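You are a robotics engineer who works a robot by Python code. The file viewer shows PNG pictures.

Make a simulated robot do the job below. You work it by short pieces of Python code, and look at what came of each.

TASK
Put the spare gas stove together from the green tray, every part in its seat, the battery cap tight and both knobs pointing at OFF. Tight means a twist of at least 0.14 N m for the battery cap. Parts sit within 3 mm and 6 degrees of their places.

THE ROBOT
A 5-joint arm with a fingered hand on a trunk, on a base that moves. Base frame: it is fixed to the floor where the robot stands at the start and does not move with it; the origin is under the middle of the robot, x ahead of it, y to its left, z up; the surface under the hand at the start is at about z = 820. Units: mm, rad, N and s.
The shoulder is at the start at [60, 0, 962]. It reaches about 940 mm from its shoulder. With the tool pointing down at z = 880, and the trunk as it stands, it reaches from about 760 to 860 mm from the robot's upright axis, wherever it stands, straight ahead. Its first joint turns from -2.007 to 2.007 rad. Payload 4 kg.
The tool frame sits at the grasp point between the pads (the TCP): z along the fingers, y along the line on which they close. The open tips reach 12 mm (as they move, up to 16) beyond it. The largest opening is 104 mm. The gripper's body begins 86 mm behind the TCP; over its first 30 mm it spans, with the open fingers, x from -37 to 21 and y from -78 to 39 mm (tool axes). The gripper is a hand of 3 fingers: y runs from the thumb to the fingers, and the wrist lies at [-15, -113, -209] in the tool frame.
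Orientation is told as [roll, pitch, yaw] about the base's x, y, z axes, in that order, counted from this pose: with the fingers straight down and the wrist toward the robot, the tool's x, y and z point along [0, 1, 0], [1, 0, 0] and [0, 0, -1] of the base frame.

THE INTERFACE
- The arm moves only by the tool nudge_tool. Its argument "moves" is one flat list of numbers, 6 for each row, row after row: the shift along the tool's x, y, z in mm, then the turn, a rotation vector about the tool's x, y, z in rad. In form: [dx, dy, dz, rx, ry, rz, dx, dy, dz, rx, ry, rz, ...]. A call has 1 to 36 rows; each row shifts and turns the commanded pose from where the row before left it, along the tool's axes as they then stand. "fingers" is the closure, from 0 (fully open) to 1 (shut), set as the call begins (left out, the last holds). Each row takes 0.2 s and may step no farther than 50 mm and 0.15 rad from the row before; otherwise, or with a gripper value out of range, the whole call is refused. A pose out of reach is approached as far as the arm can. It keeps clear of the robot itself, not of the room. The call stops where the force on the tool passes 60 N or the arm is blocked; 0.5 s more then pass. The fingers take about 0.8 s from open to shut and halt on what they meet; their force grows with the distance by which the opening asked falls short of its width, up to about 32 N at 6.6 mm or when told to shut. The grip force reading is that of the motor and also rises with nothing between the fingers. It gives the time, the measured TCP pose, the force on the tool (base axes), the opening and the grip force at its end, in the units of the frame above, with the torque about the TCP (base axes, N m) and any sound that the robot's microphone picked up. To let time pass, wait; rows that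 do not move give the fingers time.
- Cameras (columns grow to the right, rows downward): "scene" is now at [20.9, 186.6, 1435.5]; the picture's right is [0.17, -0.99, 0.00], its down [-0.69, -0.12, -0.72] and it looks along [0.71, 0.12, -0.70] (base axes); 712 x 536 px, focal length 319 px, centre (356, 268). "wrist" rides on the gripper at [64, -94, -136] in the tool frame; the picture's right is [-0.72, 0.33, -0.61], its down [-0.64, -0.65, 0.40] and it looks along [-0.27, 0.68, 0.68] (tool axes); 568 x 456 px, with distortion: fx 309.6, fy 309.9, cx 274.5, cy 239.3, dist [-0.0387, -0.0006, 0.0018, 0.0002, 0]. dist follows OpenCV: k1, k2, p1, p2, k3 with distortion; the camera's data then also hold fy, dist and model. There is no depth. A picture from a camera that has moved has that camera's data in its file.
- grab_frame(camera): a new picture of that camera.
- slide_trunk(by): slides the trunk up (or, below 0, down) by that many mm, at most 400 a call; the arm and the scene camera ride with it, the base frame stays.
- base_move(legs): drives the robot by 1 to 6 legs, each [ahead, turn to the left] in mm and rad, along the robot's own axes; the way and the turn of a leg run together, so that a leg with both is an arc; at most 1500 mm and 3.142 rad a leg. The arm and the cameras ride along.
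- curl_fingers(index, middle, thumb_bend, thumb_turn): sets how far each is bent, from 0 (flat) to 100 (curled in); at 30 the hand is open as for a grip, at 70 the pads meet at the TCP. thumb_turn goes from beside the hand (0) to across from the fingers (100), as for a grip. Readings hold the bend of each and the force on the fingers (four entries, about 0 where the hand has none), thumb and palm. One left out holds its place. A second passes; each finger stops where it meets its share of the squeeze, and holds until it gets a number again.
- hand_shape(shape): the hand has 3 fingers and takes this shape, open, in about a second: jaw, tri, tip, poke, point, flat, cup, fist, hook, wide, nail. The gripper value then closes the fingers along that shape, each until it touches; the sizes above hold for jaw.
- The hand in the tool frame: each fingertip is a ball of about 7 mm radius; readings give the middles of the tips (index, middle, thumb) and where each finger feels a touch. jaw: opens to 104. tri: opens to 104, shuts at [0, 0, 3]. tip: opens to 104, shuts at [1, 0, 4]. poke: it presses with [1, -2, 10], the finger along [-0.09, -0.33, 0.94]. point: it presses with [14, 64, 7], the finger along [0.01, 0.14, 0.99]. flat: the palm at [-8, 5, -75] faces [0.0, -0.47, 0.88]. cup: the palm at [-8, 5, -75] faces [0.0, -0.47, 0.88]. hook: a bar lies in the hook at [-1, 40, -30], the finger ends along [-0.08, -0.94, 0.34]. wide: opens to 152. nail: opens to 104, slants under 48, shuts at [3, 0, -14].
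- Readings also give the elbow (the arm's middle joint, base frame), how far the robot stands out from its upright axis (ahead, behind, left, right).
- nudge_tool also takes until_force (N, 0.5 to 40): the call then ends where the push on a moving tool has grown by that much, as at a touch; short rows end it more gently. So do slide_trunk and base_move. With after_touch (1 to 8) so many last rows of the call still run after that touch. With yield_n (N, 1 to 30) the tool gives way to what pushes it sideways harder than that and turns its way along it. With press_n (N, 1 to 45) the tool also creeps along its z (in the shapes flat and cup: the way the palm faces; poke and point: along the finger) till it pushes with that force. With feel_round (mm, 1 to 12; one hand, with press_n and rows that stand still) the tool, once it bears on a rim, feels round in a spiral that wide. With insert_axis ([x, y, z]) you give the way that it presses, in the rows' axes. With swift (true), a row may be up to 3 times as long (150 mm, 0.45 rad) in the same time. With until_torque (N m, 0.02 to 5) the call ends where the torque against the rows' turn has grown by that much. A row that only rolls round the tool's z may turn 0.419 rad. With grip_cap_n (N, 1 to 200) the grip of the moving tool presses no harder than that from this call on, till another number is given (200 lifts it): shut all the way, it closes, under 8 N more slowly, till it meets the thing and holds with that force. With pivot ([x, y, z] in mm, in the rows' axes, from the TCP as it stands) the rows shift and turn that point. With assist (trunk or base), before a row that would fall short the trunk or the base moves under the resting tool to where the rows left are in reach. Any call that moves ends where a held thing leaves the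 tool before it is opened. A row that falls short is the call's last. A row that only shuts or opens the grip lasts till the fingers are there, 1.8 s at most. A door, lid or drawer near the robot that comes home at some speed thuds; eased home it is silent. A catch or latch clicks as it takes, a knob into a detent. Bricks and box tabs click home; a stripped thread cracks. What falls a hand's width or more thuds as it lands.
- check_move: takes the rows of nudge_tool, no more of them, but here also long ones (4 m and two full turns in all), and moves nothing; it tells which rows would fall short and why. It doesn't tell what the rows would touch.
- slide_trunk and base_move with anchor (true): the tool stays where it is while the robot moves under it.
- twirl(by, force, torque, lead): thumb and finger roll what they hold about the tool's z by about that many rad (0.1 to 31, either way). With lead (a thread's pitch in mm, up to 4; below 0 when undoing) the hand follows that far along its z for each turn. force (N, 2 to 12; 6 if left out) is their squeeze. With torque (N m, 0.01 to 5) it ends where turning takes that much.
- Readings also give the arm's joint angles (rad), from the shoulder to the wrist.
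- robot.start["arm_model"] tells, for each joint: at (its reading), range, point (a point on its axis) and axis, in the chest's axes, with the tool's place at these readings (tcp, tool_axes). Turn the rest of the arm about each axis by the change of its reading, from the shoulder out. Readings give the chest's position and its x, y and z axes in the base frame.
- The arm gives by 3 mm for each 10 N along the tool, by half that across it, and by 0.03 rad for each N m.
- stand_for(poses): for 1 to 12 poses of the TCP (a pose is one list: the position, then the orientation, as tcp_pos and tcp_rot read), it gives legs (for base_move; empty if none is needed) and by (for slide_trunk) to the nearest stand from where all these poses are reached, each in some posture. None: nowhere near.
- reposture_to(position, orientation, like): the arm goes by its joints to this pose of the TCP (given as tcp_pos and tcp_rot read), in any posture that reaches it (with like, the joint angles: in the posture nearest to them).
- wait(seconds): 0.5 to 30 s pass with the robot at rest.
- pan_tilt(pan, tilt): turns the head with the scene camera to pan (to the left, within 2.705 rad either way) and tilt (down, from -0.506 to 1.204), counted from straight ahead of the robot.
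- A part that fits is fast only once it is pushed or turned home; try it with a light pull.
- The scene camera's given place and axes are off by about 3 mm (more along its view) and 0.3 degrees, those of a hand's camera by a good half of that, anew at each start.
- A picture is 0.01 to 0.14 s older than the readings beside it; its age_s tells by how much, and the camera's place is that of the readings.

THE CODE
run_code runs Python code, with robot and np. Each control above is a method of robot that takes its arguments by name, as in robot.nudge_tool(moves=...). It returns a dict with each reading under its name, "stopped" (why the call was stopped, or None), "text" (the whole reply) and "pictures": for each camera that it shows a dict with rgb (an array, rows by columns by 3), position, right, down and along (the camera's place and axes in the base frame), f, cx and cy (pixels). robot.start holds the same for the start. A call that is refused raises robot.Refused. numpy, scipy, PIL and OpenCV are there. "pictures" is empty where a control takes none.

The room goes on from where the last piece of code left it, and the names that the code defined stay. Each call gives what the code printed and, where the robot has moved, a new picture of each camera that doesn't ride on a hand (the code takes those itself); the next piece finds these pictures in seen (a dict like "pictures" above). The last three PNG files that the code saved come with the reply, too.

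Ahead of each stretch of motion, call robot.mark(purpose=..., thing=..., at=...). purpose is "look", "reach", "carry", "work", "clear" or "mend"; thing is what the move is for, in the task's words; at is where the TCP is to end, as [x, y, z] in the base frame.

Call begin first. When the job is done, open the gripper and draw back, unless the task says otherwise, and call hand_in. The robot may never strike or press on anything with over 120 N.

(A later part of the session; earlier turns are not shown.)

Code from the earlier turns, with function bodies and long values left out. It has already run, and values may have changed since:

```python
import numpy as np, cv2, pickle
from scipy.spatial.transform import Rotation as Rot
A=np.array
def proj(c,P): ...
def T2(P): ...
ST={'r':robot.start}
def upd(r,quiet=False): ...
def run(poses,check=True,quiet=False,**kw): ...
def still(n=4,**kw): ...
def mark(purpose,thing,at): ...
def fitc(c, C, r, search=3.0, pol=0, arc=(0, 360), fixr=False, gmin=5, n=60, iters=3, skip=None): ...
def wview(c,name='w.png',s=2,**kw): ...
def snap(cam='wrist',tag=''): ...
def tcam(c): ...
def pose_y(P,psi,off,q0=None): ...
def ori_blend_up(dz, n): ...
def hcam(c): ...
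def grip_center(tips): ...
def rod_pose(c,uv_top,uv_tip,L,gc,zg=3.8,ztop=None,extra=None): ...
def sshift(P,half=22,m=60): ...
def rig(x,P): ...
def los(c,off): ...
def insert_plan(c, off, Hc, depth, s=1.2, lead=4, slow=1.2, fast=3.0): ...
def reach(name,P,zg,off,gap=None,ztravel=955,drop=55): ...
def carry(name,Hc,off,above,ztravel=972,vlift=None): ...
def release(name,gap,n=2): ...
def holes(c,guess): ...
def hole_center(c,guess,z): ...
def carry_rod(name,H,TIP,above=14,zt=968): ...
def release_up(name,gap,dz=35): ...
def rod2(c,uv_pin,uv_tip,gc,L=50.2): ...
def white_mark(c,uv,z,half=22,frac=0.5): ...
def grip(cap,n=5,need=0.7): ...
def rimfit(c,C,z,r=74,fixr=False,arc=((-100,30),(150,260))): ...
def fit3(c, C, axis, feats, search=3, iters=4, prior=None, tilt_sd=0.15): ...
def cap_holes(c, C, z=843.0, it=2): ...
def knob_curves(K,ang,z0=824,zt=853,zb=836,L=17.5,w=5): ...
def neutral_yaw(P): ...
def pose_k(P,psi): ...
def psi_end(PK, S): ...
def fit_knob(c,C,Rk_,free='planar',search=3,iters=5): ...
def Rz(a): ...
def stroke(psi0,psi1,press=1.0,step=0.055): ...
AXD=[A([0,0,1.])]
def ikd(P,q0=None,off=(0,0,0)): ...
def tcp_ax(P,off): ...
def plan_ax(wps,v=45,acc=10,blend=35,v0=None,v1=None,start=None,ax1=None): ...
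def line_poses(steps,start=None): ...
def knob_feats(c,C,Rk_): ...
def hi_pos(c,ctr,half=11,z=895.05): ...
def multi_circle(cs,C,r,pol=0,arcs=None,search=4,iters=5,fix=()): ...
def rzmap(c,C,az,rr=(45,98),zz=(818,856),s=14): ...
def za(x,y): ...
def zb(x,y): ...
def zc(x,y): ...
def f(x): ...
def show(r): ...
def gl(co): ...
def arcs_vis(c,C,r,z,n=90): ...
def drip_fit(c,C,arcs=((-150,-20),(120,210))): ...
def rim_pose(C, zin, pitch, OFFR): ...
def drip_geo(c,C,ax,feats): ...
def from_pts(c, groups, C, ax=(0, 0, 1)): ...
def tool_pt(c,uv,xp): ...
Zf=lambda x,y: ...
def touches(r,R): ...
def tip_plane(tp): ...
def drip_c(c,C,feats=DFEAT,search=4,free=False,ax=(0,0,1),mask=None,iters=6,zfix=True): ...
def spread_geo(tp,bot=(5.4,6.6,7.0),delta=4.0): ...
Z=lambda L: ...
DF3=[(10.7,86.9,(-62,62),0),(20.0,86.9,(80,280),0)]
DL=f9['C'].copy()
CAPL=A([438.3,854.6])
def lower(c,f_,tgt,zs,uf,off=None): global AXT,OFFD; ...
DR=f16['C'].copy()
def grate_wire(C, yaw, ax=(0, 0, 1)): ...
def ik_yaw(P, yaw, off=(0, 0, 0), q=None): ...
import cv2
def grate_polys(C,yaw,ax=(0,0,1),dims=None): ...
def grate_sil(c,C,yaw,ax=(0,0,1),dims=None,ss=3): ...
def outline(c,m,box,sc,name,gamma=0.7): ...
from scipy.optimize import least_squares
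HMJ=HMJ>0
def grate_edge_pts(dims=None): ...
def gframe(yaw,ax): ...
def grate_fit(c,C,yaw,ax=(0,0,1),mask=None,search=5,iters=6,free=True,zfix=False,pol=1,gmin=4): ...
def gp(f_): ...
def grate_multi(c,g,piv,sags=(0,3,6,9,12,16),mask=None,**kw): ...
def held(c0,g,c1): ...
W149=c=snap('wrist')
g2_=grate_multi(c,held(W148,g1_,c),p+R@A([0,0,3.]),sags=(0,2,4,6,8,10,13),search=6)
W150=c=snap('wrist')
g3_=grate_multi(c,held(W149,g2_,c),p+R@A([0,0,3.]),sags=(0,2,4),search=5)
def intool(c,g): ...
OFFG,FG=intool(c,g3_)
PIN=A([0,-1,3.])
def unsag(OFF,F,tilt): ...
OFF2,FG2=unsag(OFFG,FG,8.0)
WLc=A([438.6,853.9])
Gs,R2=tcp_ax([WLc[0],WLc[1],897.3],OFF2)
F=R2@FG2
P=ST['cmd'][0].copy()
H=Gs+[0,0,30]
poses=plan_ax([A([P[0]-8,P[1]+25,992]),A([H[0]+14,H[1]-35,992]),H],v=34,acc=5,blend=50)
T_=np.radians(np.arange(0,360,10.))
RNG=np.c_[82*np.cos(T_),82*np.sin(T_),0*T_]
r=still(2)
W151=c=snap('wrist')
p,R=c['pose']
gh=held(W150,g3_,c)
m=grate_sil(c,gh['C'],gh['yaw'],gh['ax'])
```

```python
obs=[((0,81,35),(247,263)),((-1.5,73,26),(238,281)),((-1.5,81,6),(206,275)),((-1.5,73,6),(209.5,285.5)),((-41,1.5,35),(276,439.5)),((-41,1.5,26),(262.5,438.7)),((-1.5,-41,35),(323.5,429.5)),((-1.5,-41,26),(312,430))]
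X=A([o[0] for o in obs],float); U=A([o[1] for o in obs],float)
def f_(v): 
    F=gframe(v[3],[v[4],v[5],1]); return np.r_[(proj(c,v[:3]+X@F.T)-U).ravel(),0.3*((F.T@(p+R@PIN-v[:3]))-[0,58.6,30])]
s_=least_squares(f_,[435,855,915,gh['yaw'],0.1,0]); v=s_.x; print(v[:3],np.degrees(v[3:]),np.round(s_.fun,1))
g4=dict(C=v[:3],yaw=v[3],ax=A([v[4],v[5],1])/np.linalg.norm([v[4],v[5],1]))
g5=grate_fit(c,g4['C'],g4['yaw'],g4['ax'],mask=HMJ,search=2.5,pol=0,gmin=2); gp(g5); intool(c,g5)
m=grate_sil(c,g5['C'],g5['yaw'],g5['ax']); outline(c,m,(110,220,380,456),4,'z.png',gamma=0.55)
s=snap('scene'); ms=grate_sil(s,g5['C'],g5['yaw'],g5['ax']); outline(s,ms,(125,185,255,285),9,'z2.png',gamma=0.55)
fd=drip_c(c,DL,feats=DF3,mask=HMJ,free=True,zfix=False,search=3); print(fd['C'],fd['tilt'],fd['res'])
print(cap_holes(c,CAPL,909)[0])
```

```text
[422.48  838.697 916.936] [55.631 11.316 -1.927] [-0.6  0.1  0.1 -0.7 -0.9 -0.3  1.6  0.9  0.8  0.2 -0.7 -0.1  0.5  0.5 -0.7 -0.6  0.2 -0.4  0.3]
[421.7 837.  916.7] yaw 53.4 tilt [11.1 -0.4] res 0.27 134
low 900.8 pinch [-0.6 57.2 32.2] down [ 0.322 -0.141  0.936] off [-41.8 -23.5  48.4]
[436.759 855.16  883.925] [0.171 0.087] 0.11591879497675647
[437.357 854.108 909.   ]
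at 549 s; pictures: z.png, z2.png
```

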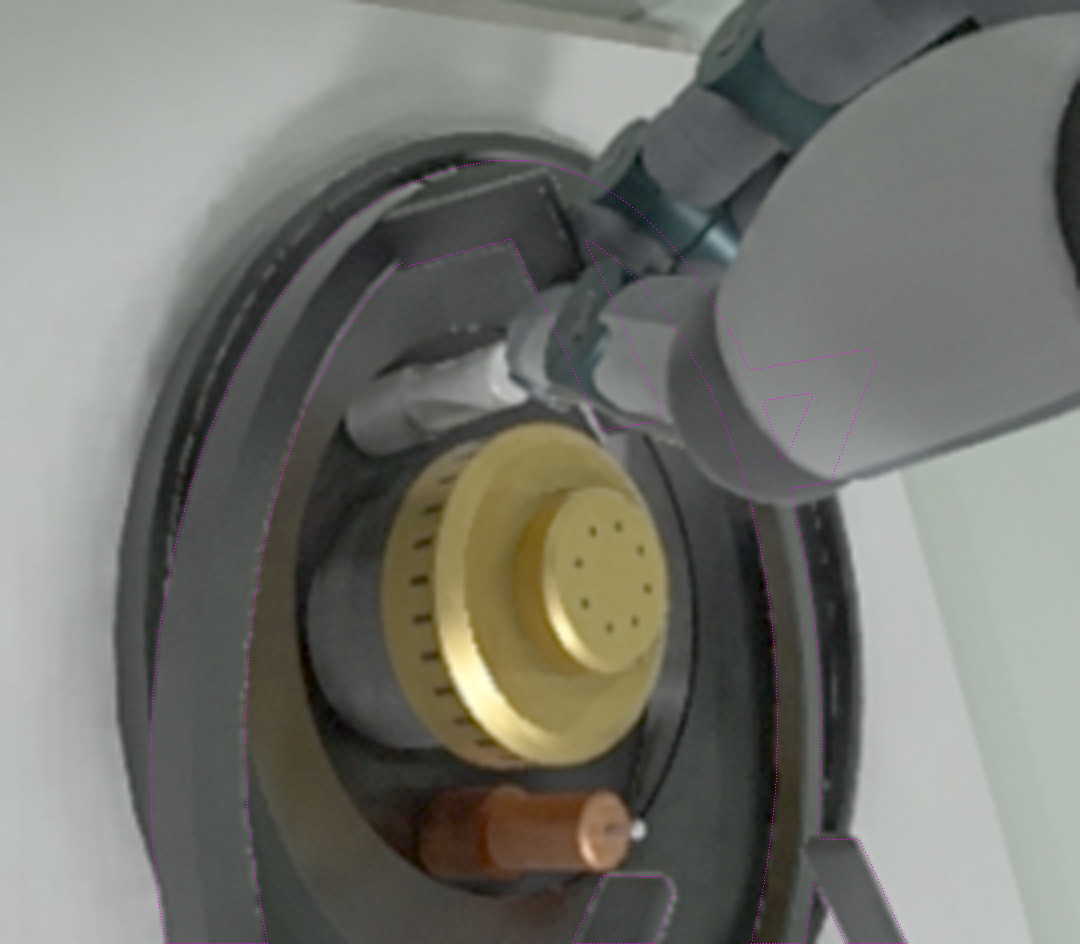

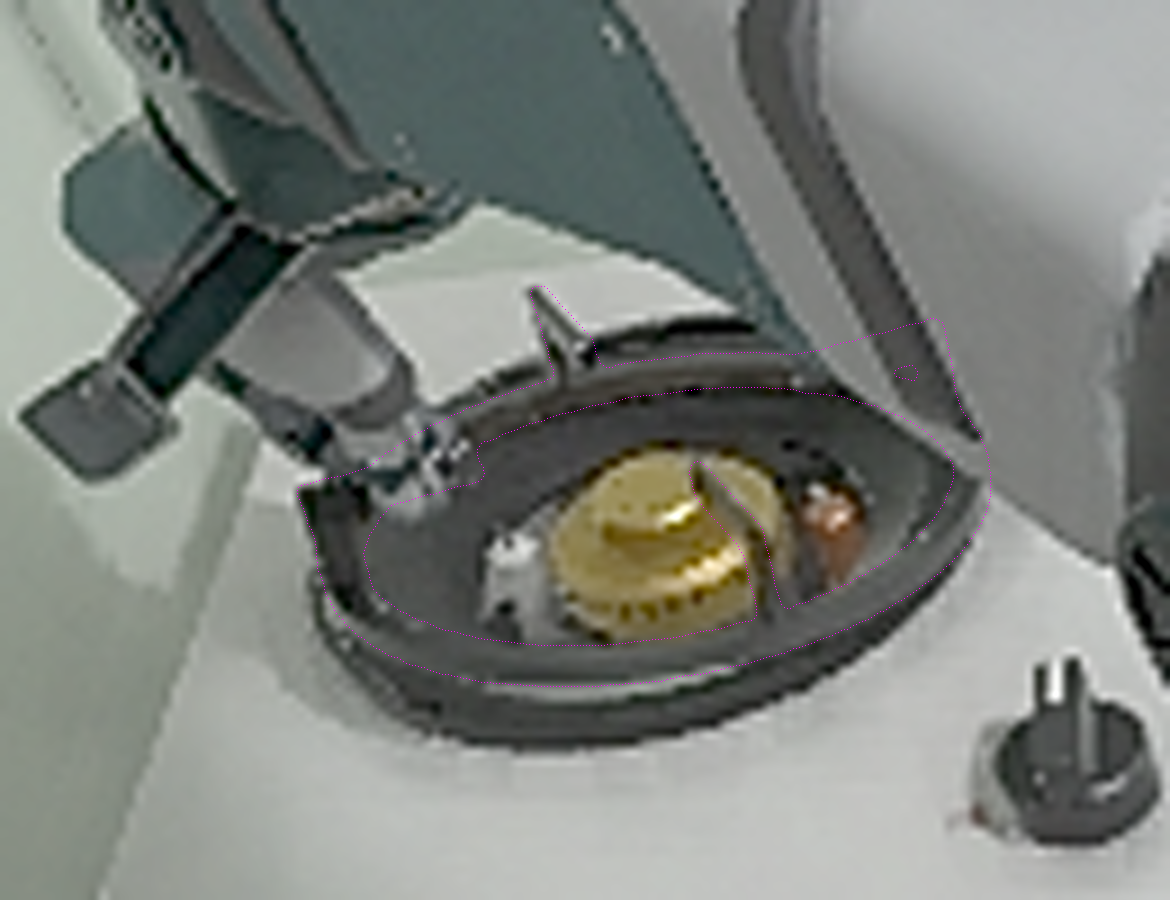

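```python
P=ST['cmd'][0].copy()
mark('mend','pan support',P+[0,2.5,-22])
r=run(line_poses([(P+[0,1.5,-14],2.8),(P+[0,2.5,-22.5],1.7)]),grip_cap_n=12,until_force=4)
W152=c=snap('wrist'); p,R=c['pose']; print(ST['cmd'][0]-P, r['fingertips'])
wview(c,gamma=0.6)
best=None
for yw in (46,50,54,58,62,66):
    for tl in ((0,0),(3,0),(3,3),(0,4)):
        axx=A([np.tan(np.radians(tl[0])),np.tan(np.radians(tl[1])),1]); F=gframe(np.radians(yw),axx)
        f_=grate_fit(c,p+R@PIN-F@A([-0.5,57.2,32]),np.radians(yw),axx,mask=HMJ,search=4,pol=0,gmin=2); sc=f_['n']/(0.25+f_['res'])
        if best is None or sc>best[0]: best=(sc,f_)
g6=best[1]; gp(g6); intool(c,g6)
m=grate_sil(c,g6['C'],g6['yaw'],g6['ax']); outline(c,m,(130,200,420,456),4,'z.png',gamma=0.55)
```

```text
time=551.4 | tcp_pos=[379.4, 874.0, 940.2] | tcp_rot=[-0.138, -0.094, 1.253] | contact_force=[-0.4, -1.7, 2.1] | wrist_torque=[0.01, 0.0, -0.01] | finger_gap=0.2 | grasp_force=12.3 | finger forces=[7.1, 2.8, 0.0, 0.0, 11.8, 0.1] | stopped: None
    {'touch': [[4.8, -1.8, 2.8], [-11.3, 0.9, 3.6], [-2.8, -2.8, 3.1]], 'fingertips': [[6.0, 3.2, 2.5], [-11.2, 6.4, 4.1], [-2.5, -8.6, 2.9]], 'bend': [71.0, 70.0, 69.0, 100.0]}
   aim [381.86 873.38 938.4 ] [-0.14  -0.09   1.253]  meas-aim [-2.46  0.62  1.8 ]  aim-tracked [-0.29 -0.16  0.59]
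[ -0.291   2.336 -21.906] [[6.0, 3.2, 2.5], [-11.2, 6.4, 4.1], [-2.5, -8.6, 2.9]]
[428.3 847.4 904.4] yaw 58.0 tilt [3.3 7.4] res 0.37 85
low 892.8 pinch [-7.9 52.5 31.9] down [ 0.15  -0.231  0.961] off [-47.6 -13.3  40.7]
at 551 s; pictures: scene, w.png, z.png
```

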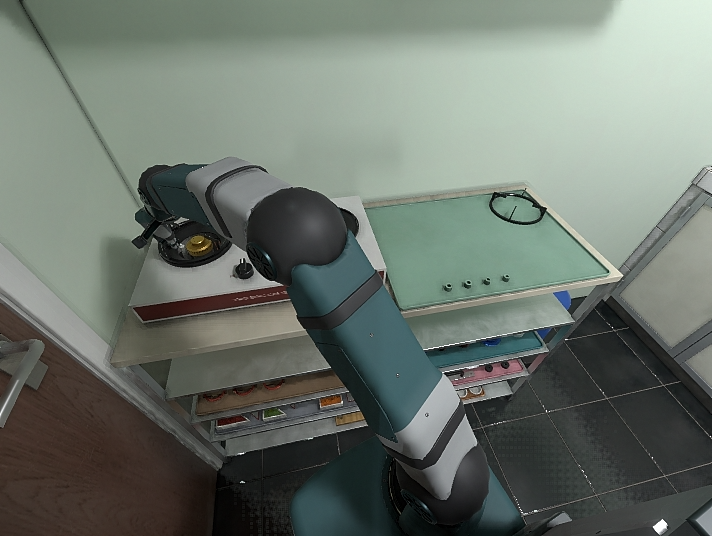

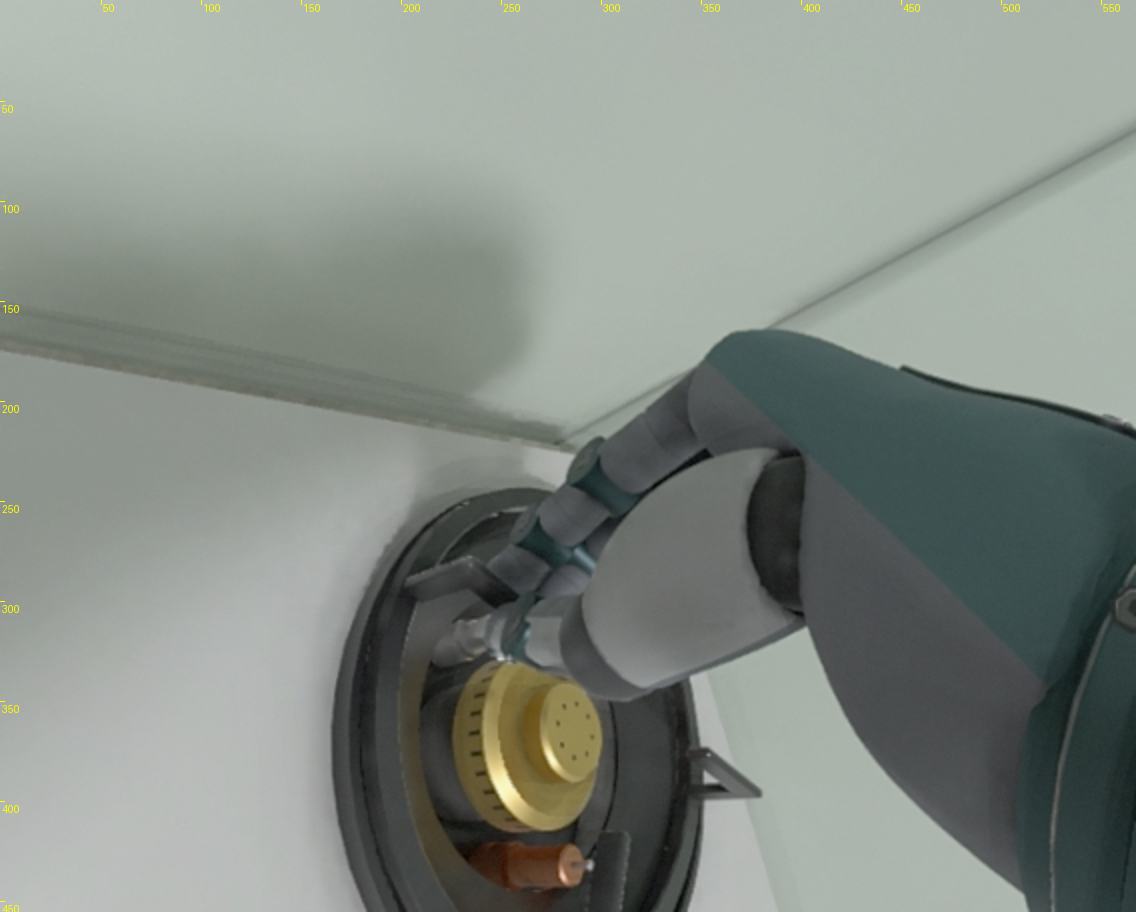

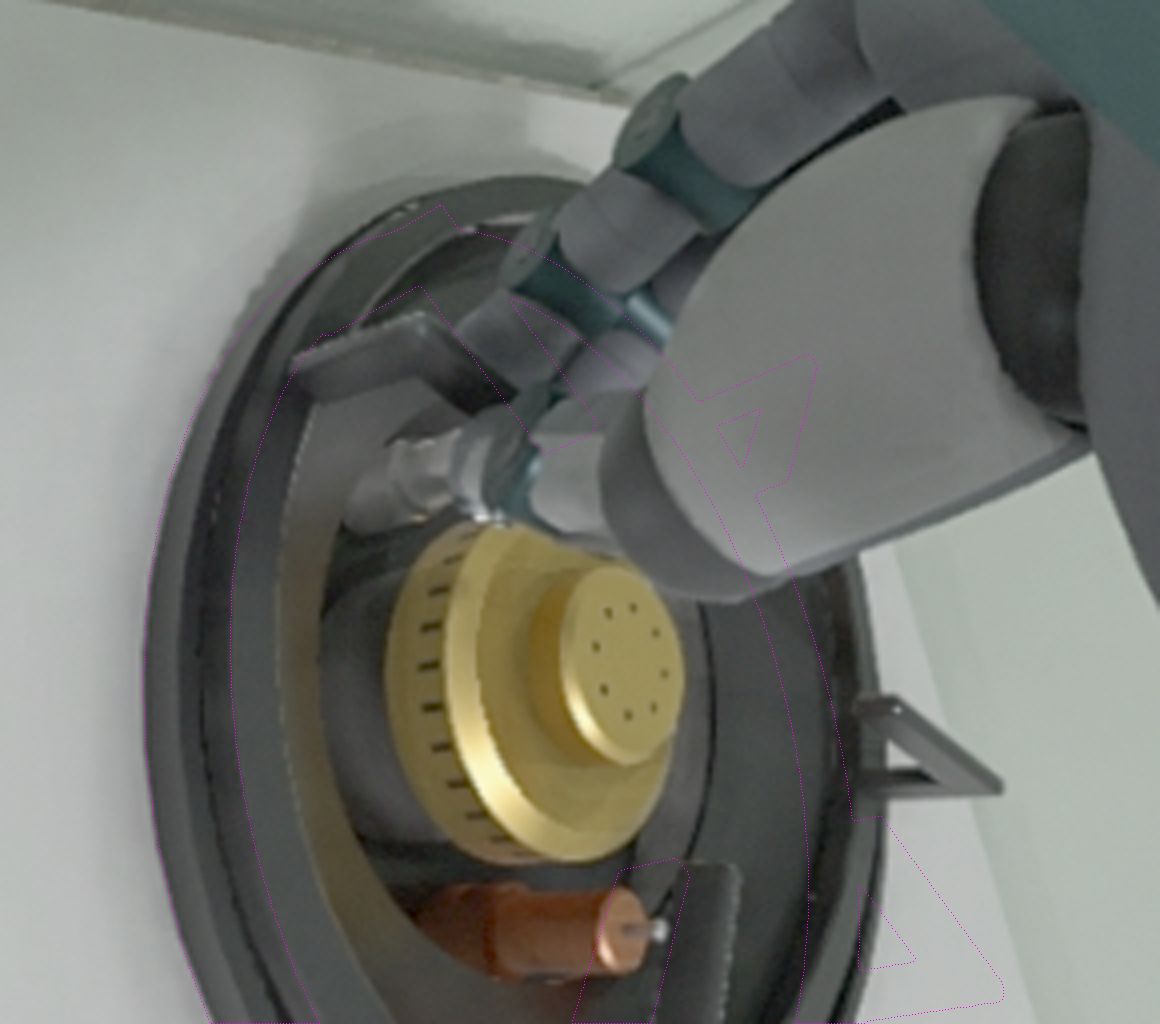

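```python
def pnp(c,obs,g,w=0.0):
    X=A([o[0] for o in obs],float); U=A([o[1] for o in obs],float)
    def f_(v): F=gframe(v[3],[v[4],v[5],1]); return (proj(c,v[:3]+X@F.T)-U).ravel()
    s_=least_squares(f_,[*g['C'],g['yaw'],0,0]); v=s_.x; print(np.round(v[:3],1),np.round(np.degrees(v[3:]),1),np.round(s_.fun,1))
    return dict(C=v[:3],yaw=v[3],ax=A([v[4],v[5],1])/np.linalg.norm([v[4],v[5],1]))
Z=lambda x,y:(130+x/4-0.375,200+y/4-0.375)
obs=[((0,81,35),Z(422,314)),((-1.5,73,26),Z(415,374)),((-1.5,81,6),Z(293,370)),((-1.5,73,6),Z(315,402)),((-41,1.5,35),Z(728,866)),((-41,1.5,26),Z(672,863)),((0,-41,35),Z(893,698)),((0,-41,26),Z(857,703)),((0,-81,35),Z(1001,788))]
g6=pnp(c,obs,dict(C=[437,855,903],yaw=np.radians(78)))
g7=grate_fit(c,g6['C'],g6['yaw'],g6['ax'],mask=HMJ,search=2,pol=0,gmin=2); gp(g7); intool(c,g7)
m=grate_sil(c,g7['C'],g7['yaw'],g7['ax']); outline(c,m,(130,200,420,456),4,'z.png',gamma=0.55)
fd=drip_c(c,[436.8,855.2,884],feats=DF3,mask=HMJ,free=True,zfix=False,search=3); print(fd['C'],fd['tilt'],fd['res'])
for z in (908,909,910): Cc,rr=cap_holes(c,CAPL,z); print(Cc,rr.mean())
s=snap('scene'); ms=grate_sil(s,g7['C'],g7['yaw'],g7['ax']); outline(s,ms,(125,185,255,285),9,'z2.png',gamma=0.55)
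```

```text
[438.8 862.1 902.7] [78.5  0.9 -2.9] [-0.2  0.1 -0.1 -0.6 -1.9  0.4  2.6 -0.2 -0.7 -0.2  0.7  0.3  0.8  0.6 -1.2  0.2  0.  -0.7]
[438.7 861.3 903.4] yaw 78.4 tilt [ 0.3 -2.8] res 0.38 165
low 899.3 pinch [ 1.3 58.8 31.8] down [ 0.159 -0.046  0.986] off [-52.8   2.9  43.9]
[440.709 861.611 878.734] [-0.76  -6.397] 0.2304615153730052
[439.987 854.417 908.   ] 9.070510721855115
[438.842 854.033 909.   ] 9.00900849256417
[437.697 853.649 910.   ] 8.947506263273239
at 551 s; pictures: z.png, z2.png
```

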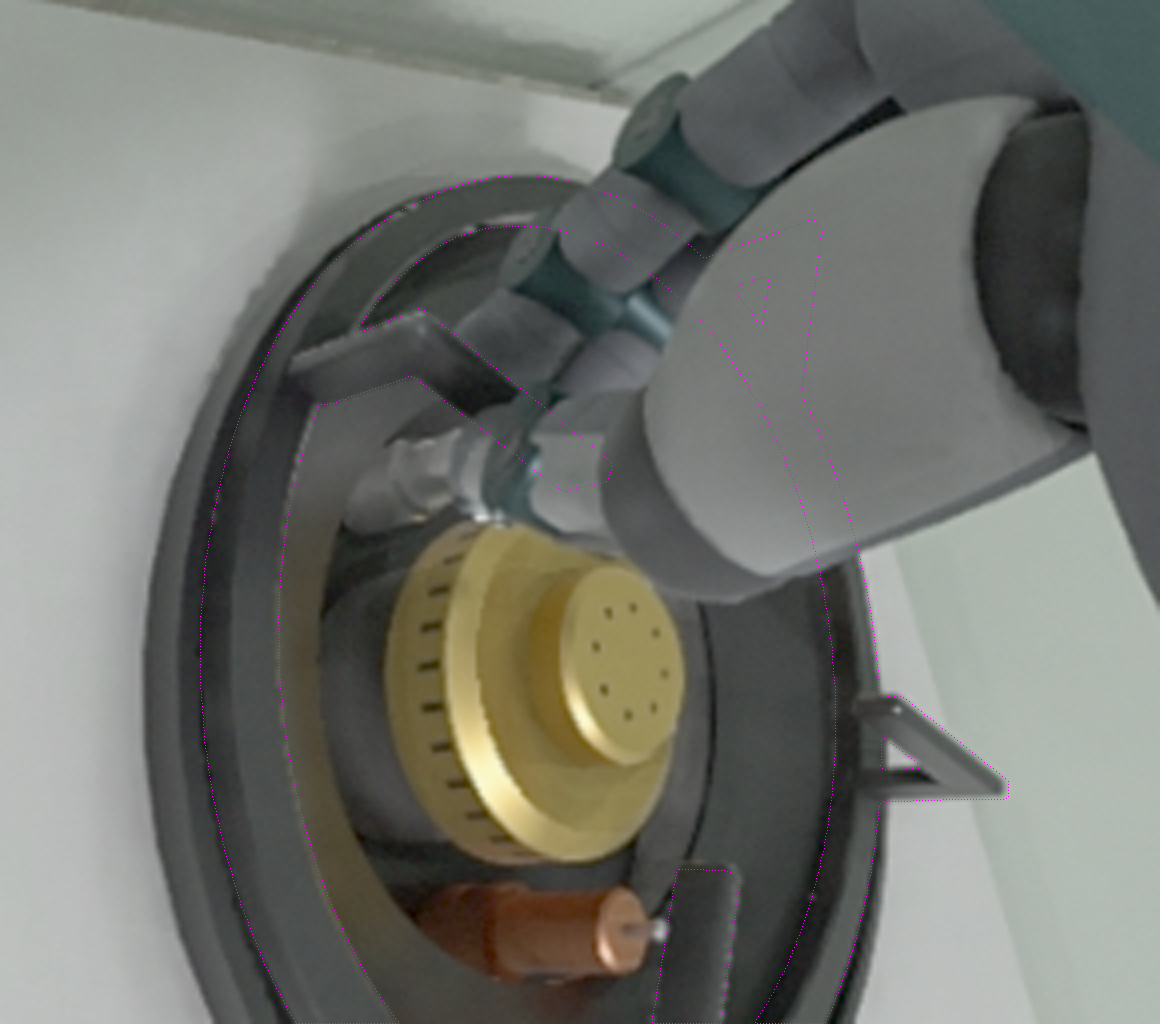

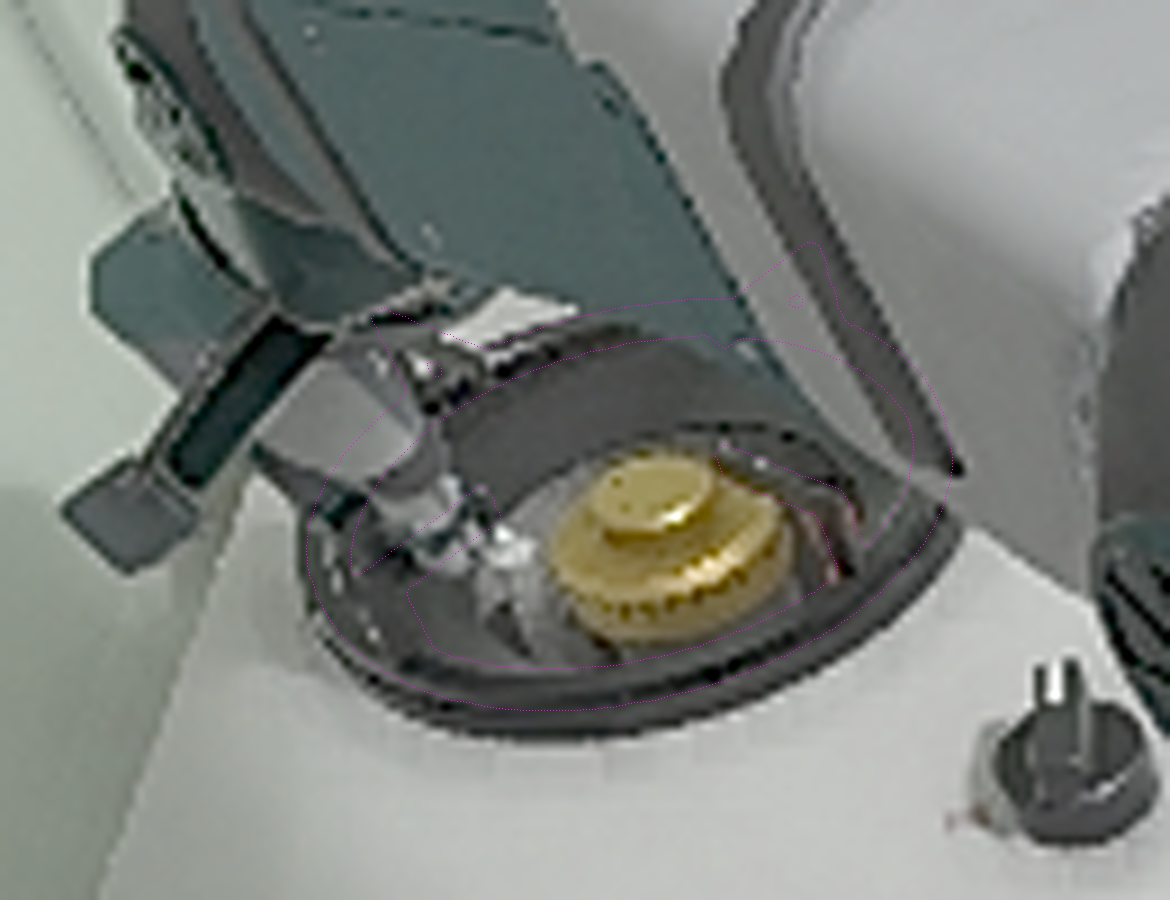

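```python
DF4=[(10.7,86.9,(-55,45),0)]
fd=drip_c(c,[438.5,855,883.5],feats=DF4,mask=HMJ,free=False,zfix=True,search=3); print(fd['C'],fd['res'])
P=ST['cmd'][0].copy(); bk=-A([np.cos(np.radians(80)),np.sin(np.radians(80)),0])
r=run(line_poses([(P+1.5*bk+[0,0,2.2],1.6),(P+8.5*bk+[0,0,2.2],1.8)]),until_force=4)
r=still(2)
W153=c=snap('wrist'); p,R=c['pose']; print(c['dread'])
def gsearch(c,g,dyaw=(0,),tilts=((0,0),),**kw):
    p,R=c['pose']; best=None; kw=dict(dict(search=3.5,pol=0,gmin=2,mask=HMJ),**kw); pin=kw.pop('pin',(0.5,58.6,31.8))
    for dy in dyaw:
        for tl in tilts:
            axx=A([np.tan(np.radians(tl[0])),np.tan(np.radians(tl[1])),1]); y=g['yaw']+np.radians(dy); F=gframe(y,axx)
            f_=grate_fit(c,p+R@PIN-F@A(pin),y,axx,**kw); sc=f_['n']/(0.25+f_['res'])
            if best is None or sc>best[0]: best=(sc,f_)
    return best[1]
g8=gsearch(c,g7,dyaw=(-3,0,2,4,6),tilts=((0,-3),(2,-2),(4,0),(3,-3))); gp(g8); intool(c,g8)
m=grate_sil(c,g8['C'],g8['yaw'],g8['ax']); outline(c,m,(130,200,420,456),4,'z.png',gamma=0.55)
fd=drip_c(c,[438.5,855,883.5],feats=DF4,mask=HMJ,free=False,zfix=True,search=3); print(fd['C'],fd['res'])
for z in (908,909): Cc,rr=cap_holes(c,CAPL,z); print(Cc,rr.mean())
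```

```text
[439.149 856.097 883.5  ] 0.19565593743545343
time=553.9 | tcp_pos=[379.3, 865.9, 940.5] | tcp_rot=[-0.143, -0.092, 1.252] | contact_force=[0.2, 0.6, -1.4] | wrist_torque=[-0.04, 0.01, 0.04] | finger_gap=0.3 | grasp_force=12.1 | finger forces=[7.9, 3.8, 0.0, 0.0, 11.6, 0.0] | stopped: None
    {'touch': [[5.0, 0.4, 2.9], [-11.7, 2.2, 4.0], [0.7, -3.1, 3.0]], 'fingertips': [[5.8, 4.1, 3.3], [-10.4, 6.3, 3.6], [0.1, -8.0, 3.5]], 'bend': [71.0, 70.0, 69.0, 100.0]}
   aim [380.68 865.17 940.56] [-0.139 -0.09   1.25 ]  meas-aim [-1.38  0.73 -0.06]  aim-tracked [ 0.3   0.16 -0.05]
time=554.4 | tcp_pos=[381.0, 864.3, 941.3] | tcp_rot=[-0.143, -0.092, 1.252] | contact_force=[0.2, 0.0, -0.3] | wrist_torque=[-0.02, 0.02, 0.03] | finger_gap=0.3 | grasp_force=11.4 | finger forces=[7.9, 3.7, 0.0, 0.0, 11.5, 0.0] | stopped: None
    {'mean force': [-0.43, 0.36, -0.91], 'touch': [[5.2, -0.1, 2.9], [-10.9, 2.6, 3.8], [1.0, -4.3, 2.9]], 'fingertips': [[5.8, 4.1, 3.3], [-10.4, 6.3, 3.6], [0.1, -8.0, 3.5]], 'bend': [71.0, 70.0, 69.0, 100.0]}
[ 0.126  0.216 -0.157]
[435.2 851.3 901.5] yaw 77.4 tilt [3.  0.9] res 0.38 171
low 897.0 pinch [ 0.1 57.6 33.3] down [ 0.184 -0.121  0.975] off [-50.1   0.4  46.8]
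[437.758 854.243 883.5  ] 0.10483940012086036
[440.204 855.471 908.   ] 10.225158474107719
[439.062 855.03  909.   ] 10.156518196427808
at 554 s; pictures: scene, z.png
```

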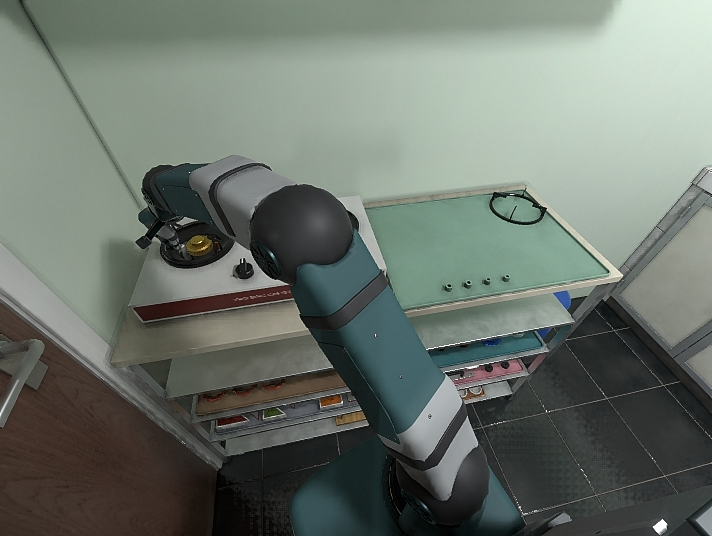

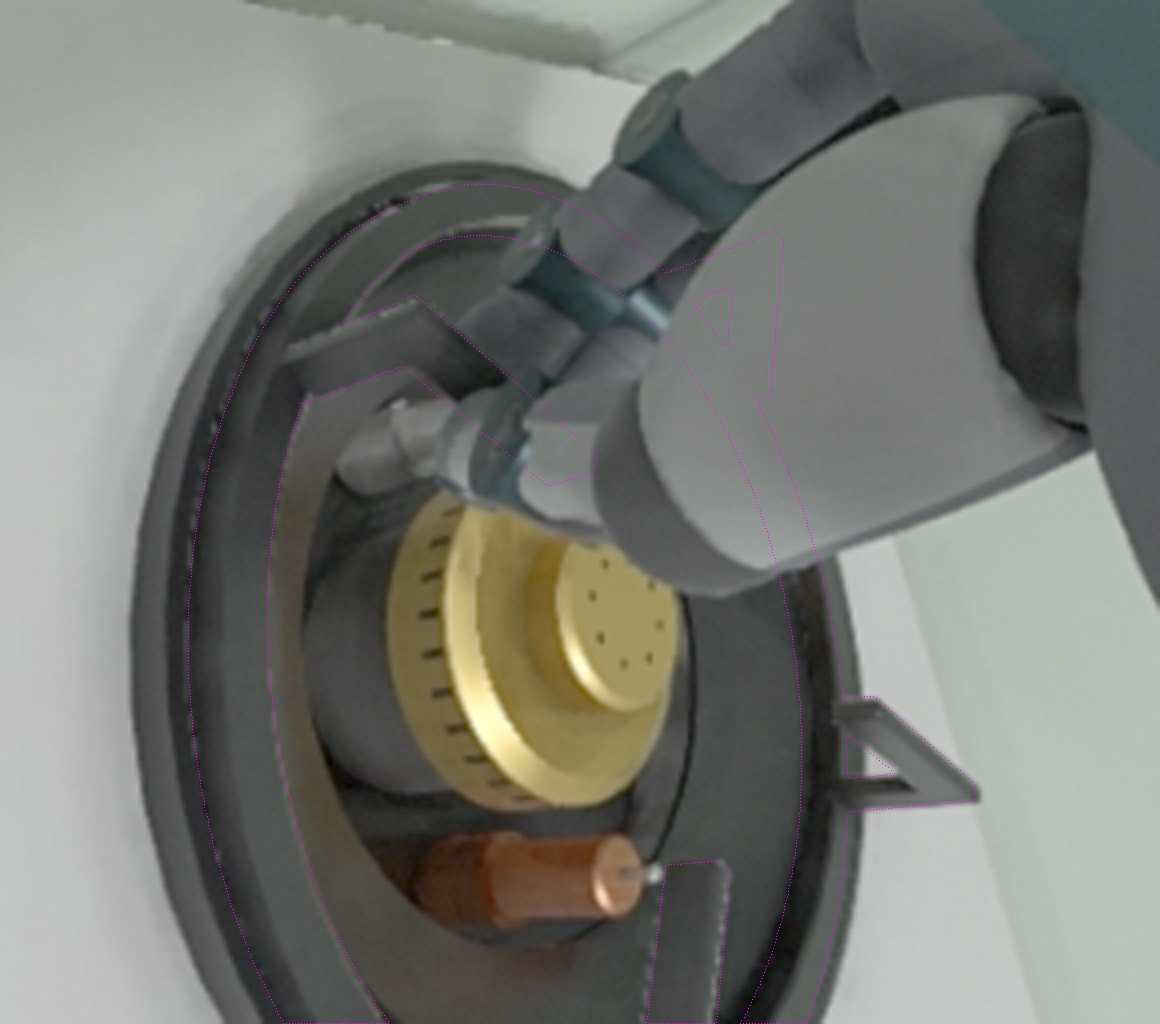

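```python
P=ST['cmd'][0].copy()
r=run(line_poses([(P+[1.8,2.8,-1.5],1.8),(P+[2.0,3.0,-7],1.4),(P+[2.0,3.0,-11],1.0)]),until_force=3.5)
r=still(1)
W154=c=snap('wrist'); p,R=c['pose']; print(c['dread'],ST['cmd'][0]-P)
g9=gsearch(c,g8,dyaw=(-4,-2,0,2),tilts=((0,0),(2,0),(1,2)),pin=(0.3,58,32.5)); gp(g9); intool(c,g9)
m=grate_sil(c,g9['C'],g9['yaw'],g9['ax']); outline(c,m,(130,200,420,456),4,'z.png',gamma=0.55)
fd=drip_c(c,[438.5,855,883.8],feats=DF4+[(20,86.9,(85,200),0)],mask=HMJ,free=False,zfix=False,search=3); print(fd['C'],fd['res'])
```

```text
time=557.0 | tcp_pos=[383.1, 869.2, 932.8] | tcp_rot=[-0.143, -0.092, 1.252] | contact_force=[0.5, 0.9, 2.4] | wrist_torque=[-0.01, -0.07, 0.05] | finger_gap=0.4 | grasp_force=11.9 | finger forces=[7.9, 4.0, 0.0, 0.0, 11.7, 0.1] | stopped: stopped in row 10: the force on the tool changed by as much as was asked; the commanded pose now lies on the row's line, as far along as the tool got
    {'touch': [[5.8, -0.4, 2.9], [-11.5, 1.5, 3.1], [0.0, -2.7, 2.4]], 'fingertips': [[4.9, 5.0, 3.1], [-10.4, 6.3, 3.6], [0.3, -7.5, 3.2]], 'bend': [71.0, 70.0, 69.0, 100.0]}
   aim [382.49 867.96 933.39] [-0.14  -0.09   1.248]  meas-aim [ 0.61  1.24 -0.59]  aim-tracked [-0.19 -0.21  3.83]
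time=557.2 | tcp_pos=[383.1, 869.2, 932.8] | tcp_rot=[-0.143, -0.092, 1.252] | contact_force=[1.2, 0.6, 1.8] | wrist_torque=[0.0, -0.03, 0.06] | finger_gap=0.4 | grasp_force=12.0 | finger forces=[7.9, 4.0, 0.1, 0.0, 11.7, 0.0] | stopped: None
    {'mean force': [0.39, 0.41, 1.04], 'touch': [[6.0, -0.5, 2.9], [-10.7, 1.8, 3.0], [0.6, -2.3, 3.3]], 'fingertips': [[4.9, 5.0, 3.1], [-10.4, 6.3, 3.6], [0.3, -7.5, 3.2]], 'bend': [71.0, 70.0, 69.0, 100.0]}
[0.202 0.604 0.215] [ 1.814  2.792 -7.171]
[439.9 854.6 896.9] yaw 75.0 tilt [-1.  -2.1] res 0.28 157
low 893.6 pinch [-1.1 58.4 33.8] down [ 0.136 -0.05   0.989] off [-53.1   1.9  44.6]
[438.084 854.049 883.281] 0.09399565515126632
at 557 s; pictures: scene, z.png
```

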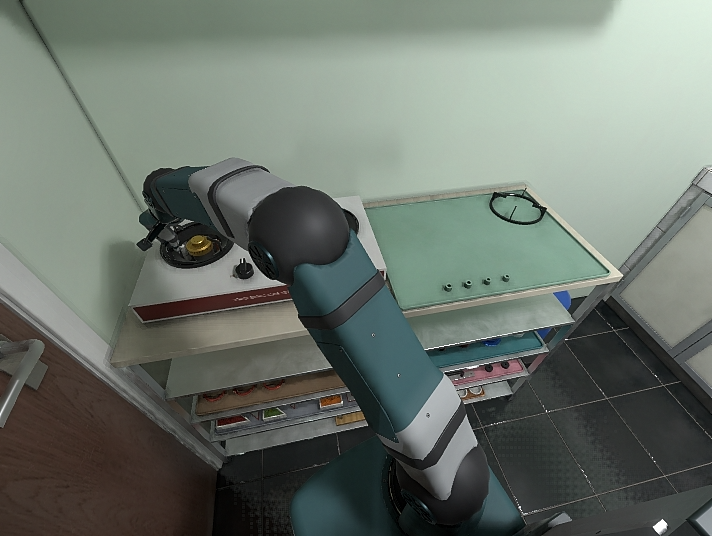

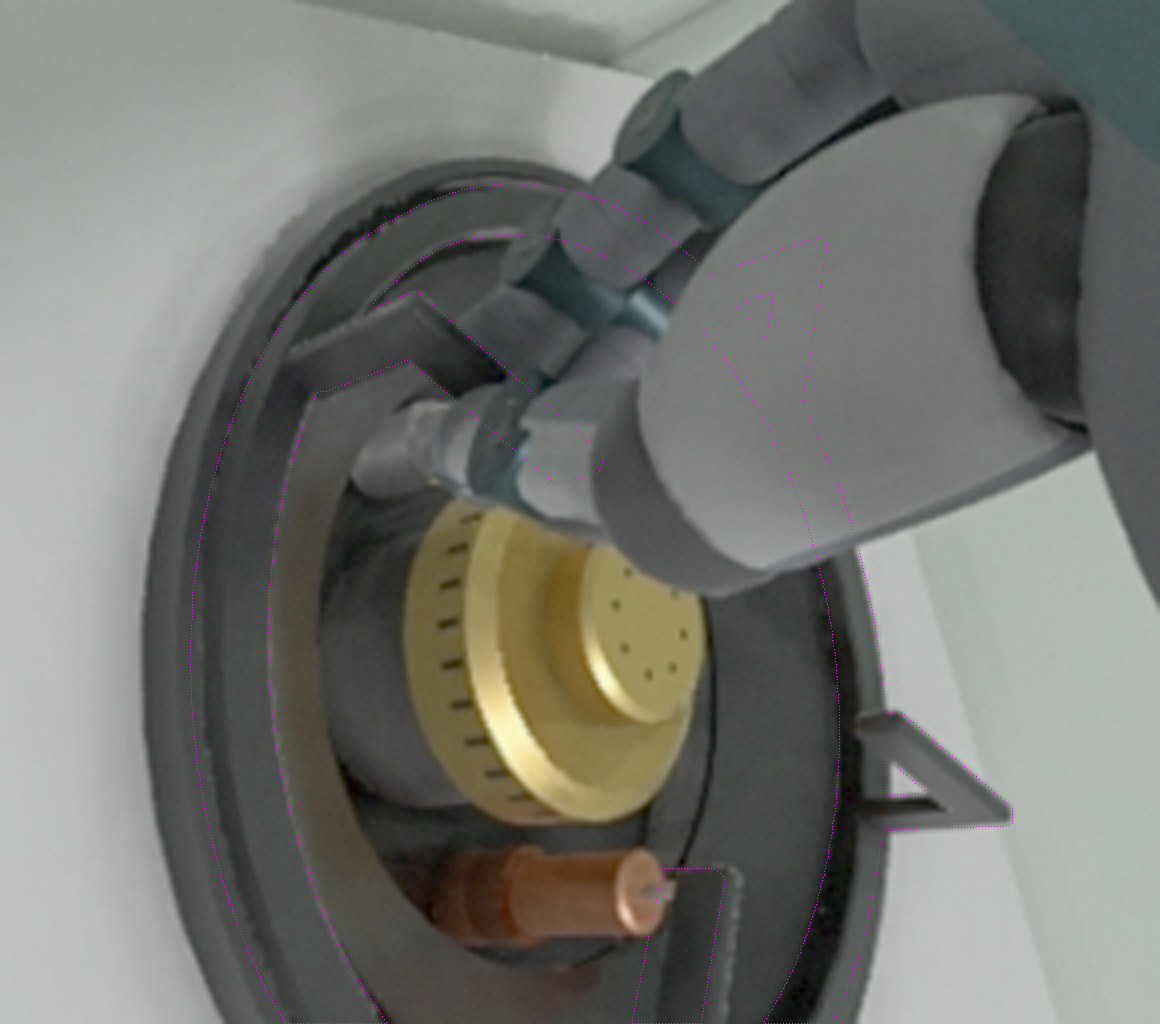

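```python
P=ST['cmd'][0].copy()
E=P+[22,-16,48]
mark('clear','pan support',E)
r=still(2,fingers=0.85)
r=run(plan_ax([P+[0,0,22],E],v=22,acc=7,blend=12),fingers=0.8)
print(ST['cmd'][0]-E)
W155=c=snap('wrist'); p,R=c['pose']; print(c['dread'])
wview(c,gamma=0.6)
m=grate_sil(c,[438.5,854.3,896.3],np.radians(76)); outline(c,m,(100,200,390,456),4,'z.png',gamma=0.55)
```

```text
time=558.6 | tcp_pos=[383.1, 869.3, 932.5] | tcp_rot=[-0.143, -0.092, 1.252] | contact_force=[-0.3, 0.4, -0.2] | wrist_torque=[-0.04, 0.02, -0.01] | finger_gap=22.5 | grasp_force=0.0 | finger forces=[0.1, 0.1, 0.1, 0.1, 0.1, 0.1] | stopped: None
    {'mean force': [0.0, 0.07, 0.53], 'fingertips': [[6.0, 18.0, 3.9], [-10.8, 19.0, 3.9], [0.5, -19.9, 4.0]], 'bend': [62.0, 61.0, 61.0, 100.0]}
time=560.0 | tcp_pos=[404.1, 850.8, 981.3] | tcp_rot=[-0.139, -0.089, 1.211] | contact_force=[-0.1, -0.3, 0.0] | wrist_torque=[-0.02, 0.01, 0.0] | finger_gap=29.7 | grasp_force=0.1 | finger forces=[0.0, 0.0, 0.0, 0.0, 0.1, 0.0] | stopped: None
    {'fingertips': [[6.0, 22.3, 3.9], [-11.1, 21.1, 4.3], [0.2, -23.5, 3.1]], 'bend': [59.0, 58.0, 59.0, 100.0]}
[0. 0. 0.]
[-0.066 -1.367  0.831]
at 560 s; pictures: scene, w.png, z.png
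```

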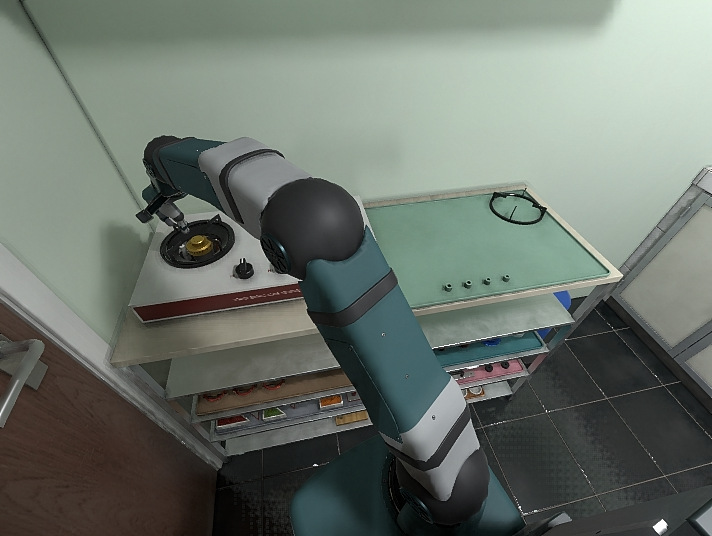

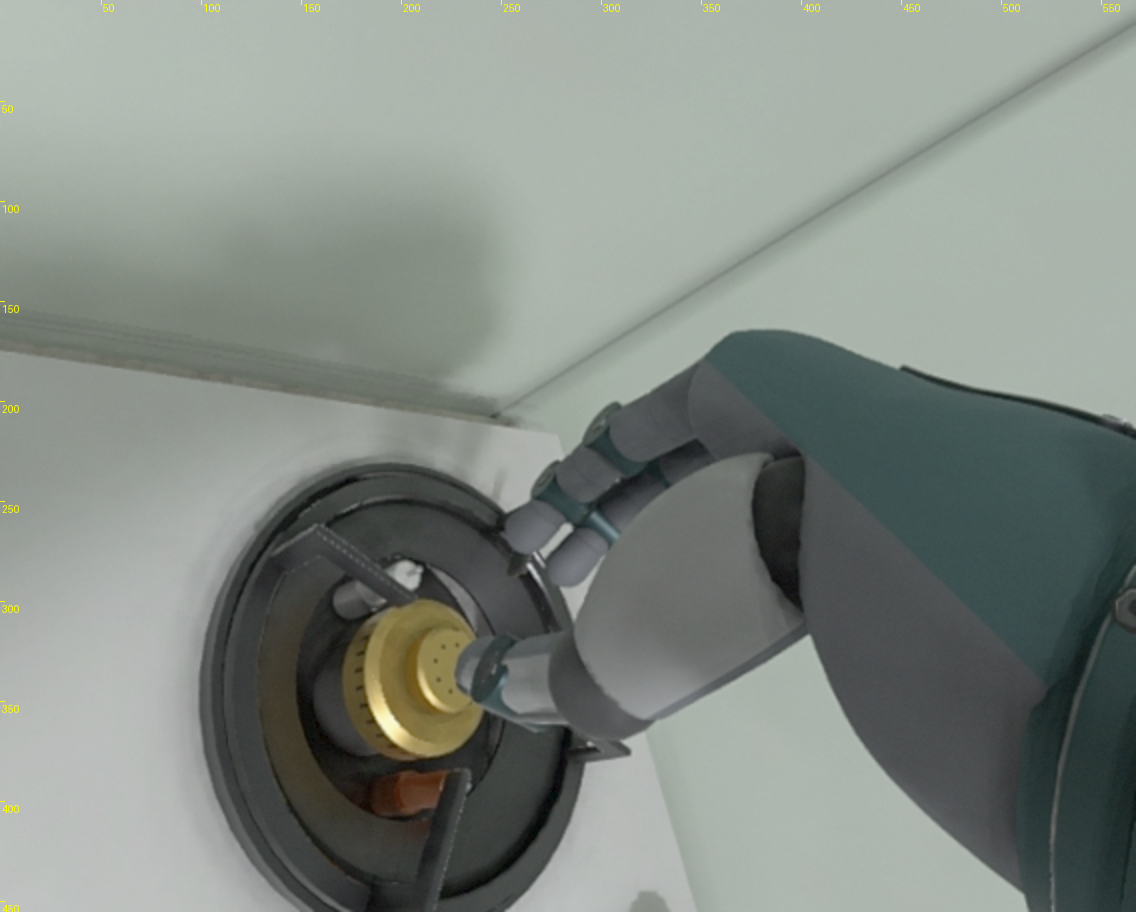

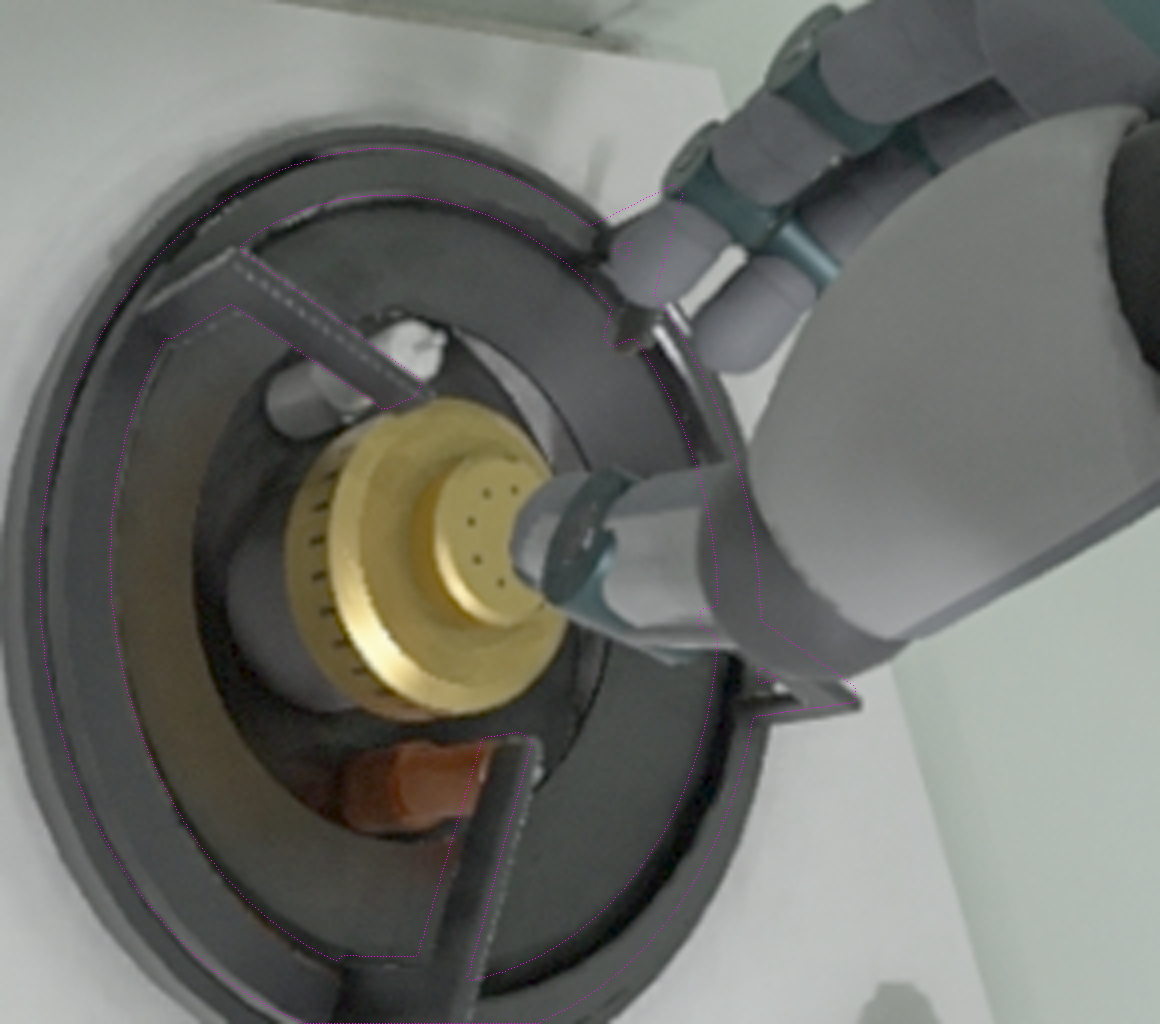

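```python
HMO=np.zeros((456,568),np.uint8)
cv2.fillPoly(HMO,[A([(225,336),(232,316),(262,312),(284,310),(286,296),(272,295),(262,280),(250,270),(250,254),(266,230),(292,202),(335,186),(358,160),(568,160),(568,456),(518,456),(402,326),(327,363),(305,372),(281,366),(262,367),(232,351)],np.int32)],1); HMO=HMO>0
Z=lambda x,y:(100+x/4-0.375,200+y/4-0.375)
obs=[((0,81,35),Z(238,250)),((-1.5,73,26),Z(234,307)),((-1.5,81,6),Z(146,312)),((-1.5,73,6),Z(166,343)),((0,41,35),Z(432,396)),((-41,0,35),Z(532,740)),((-41,1.5,26),Z(492,740)),((0,-81,35),Z(860,704)),((-73,1.5,26),Z(430,968)),((-73,1.5,6),Z(346,962))]
ga=pnp(c,obs,dict(C=[438,854,896],yaw=np.radians(76)))
gb=grate_fit(c,ga['C'],ga['yaw'],ga['ax'],mask=HMO,search=1.8,pol=0,gmin=2); gp(gb)
fd=drip_c(c,[438.5,854,884],feats=DF3,mask=HMO,free=True,zfix=False,search=3); print(fd['C'],fd['tilt'],fd['res'])
fr=fitc(c,[438,854,903],29,search=3,arc=(0,360)); print(fr['C'],fr['r'])
m=grate_sil(c,gb['C'],gb['yaw'],gb['ax']); outline(c,m,(90,215,330,456),5,'z.png',gamma=0.5)
s=snap('scene'); ms=grate_sil(s,gb['C'],gb['yaw'],gb['ax']); outline(s,ms,(145,195,255,285),10,'z2.png',gamma=0.55)
```

```text
[439.  852.9 897.4] [75.7  0.7  0.6] [-1.  -0.   1.6 -0.4 -2.   0.7  2.9 -0.3 -1.  -1.1  0.6  0.5 -0.2  1.  -0.5 -0.5 -0.7 -0.7  0.4  0.7]
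[438.7 852.4 898.5] yaw 75.8 tilt [ 0.9 -0.4] res 0.27 215
[437.943 853.5   884.206] [ 0.241 -0.01 ] 0.07872569646837012
[436.646 853.742 903.   ] 27.960828988653468
at 560 s; pictures: z.png, z2.png
```

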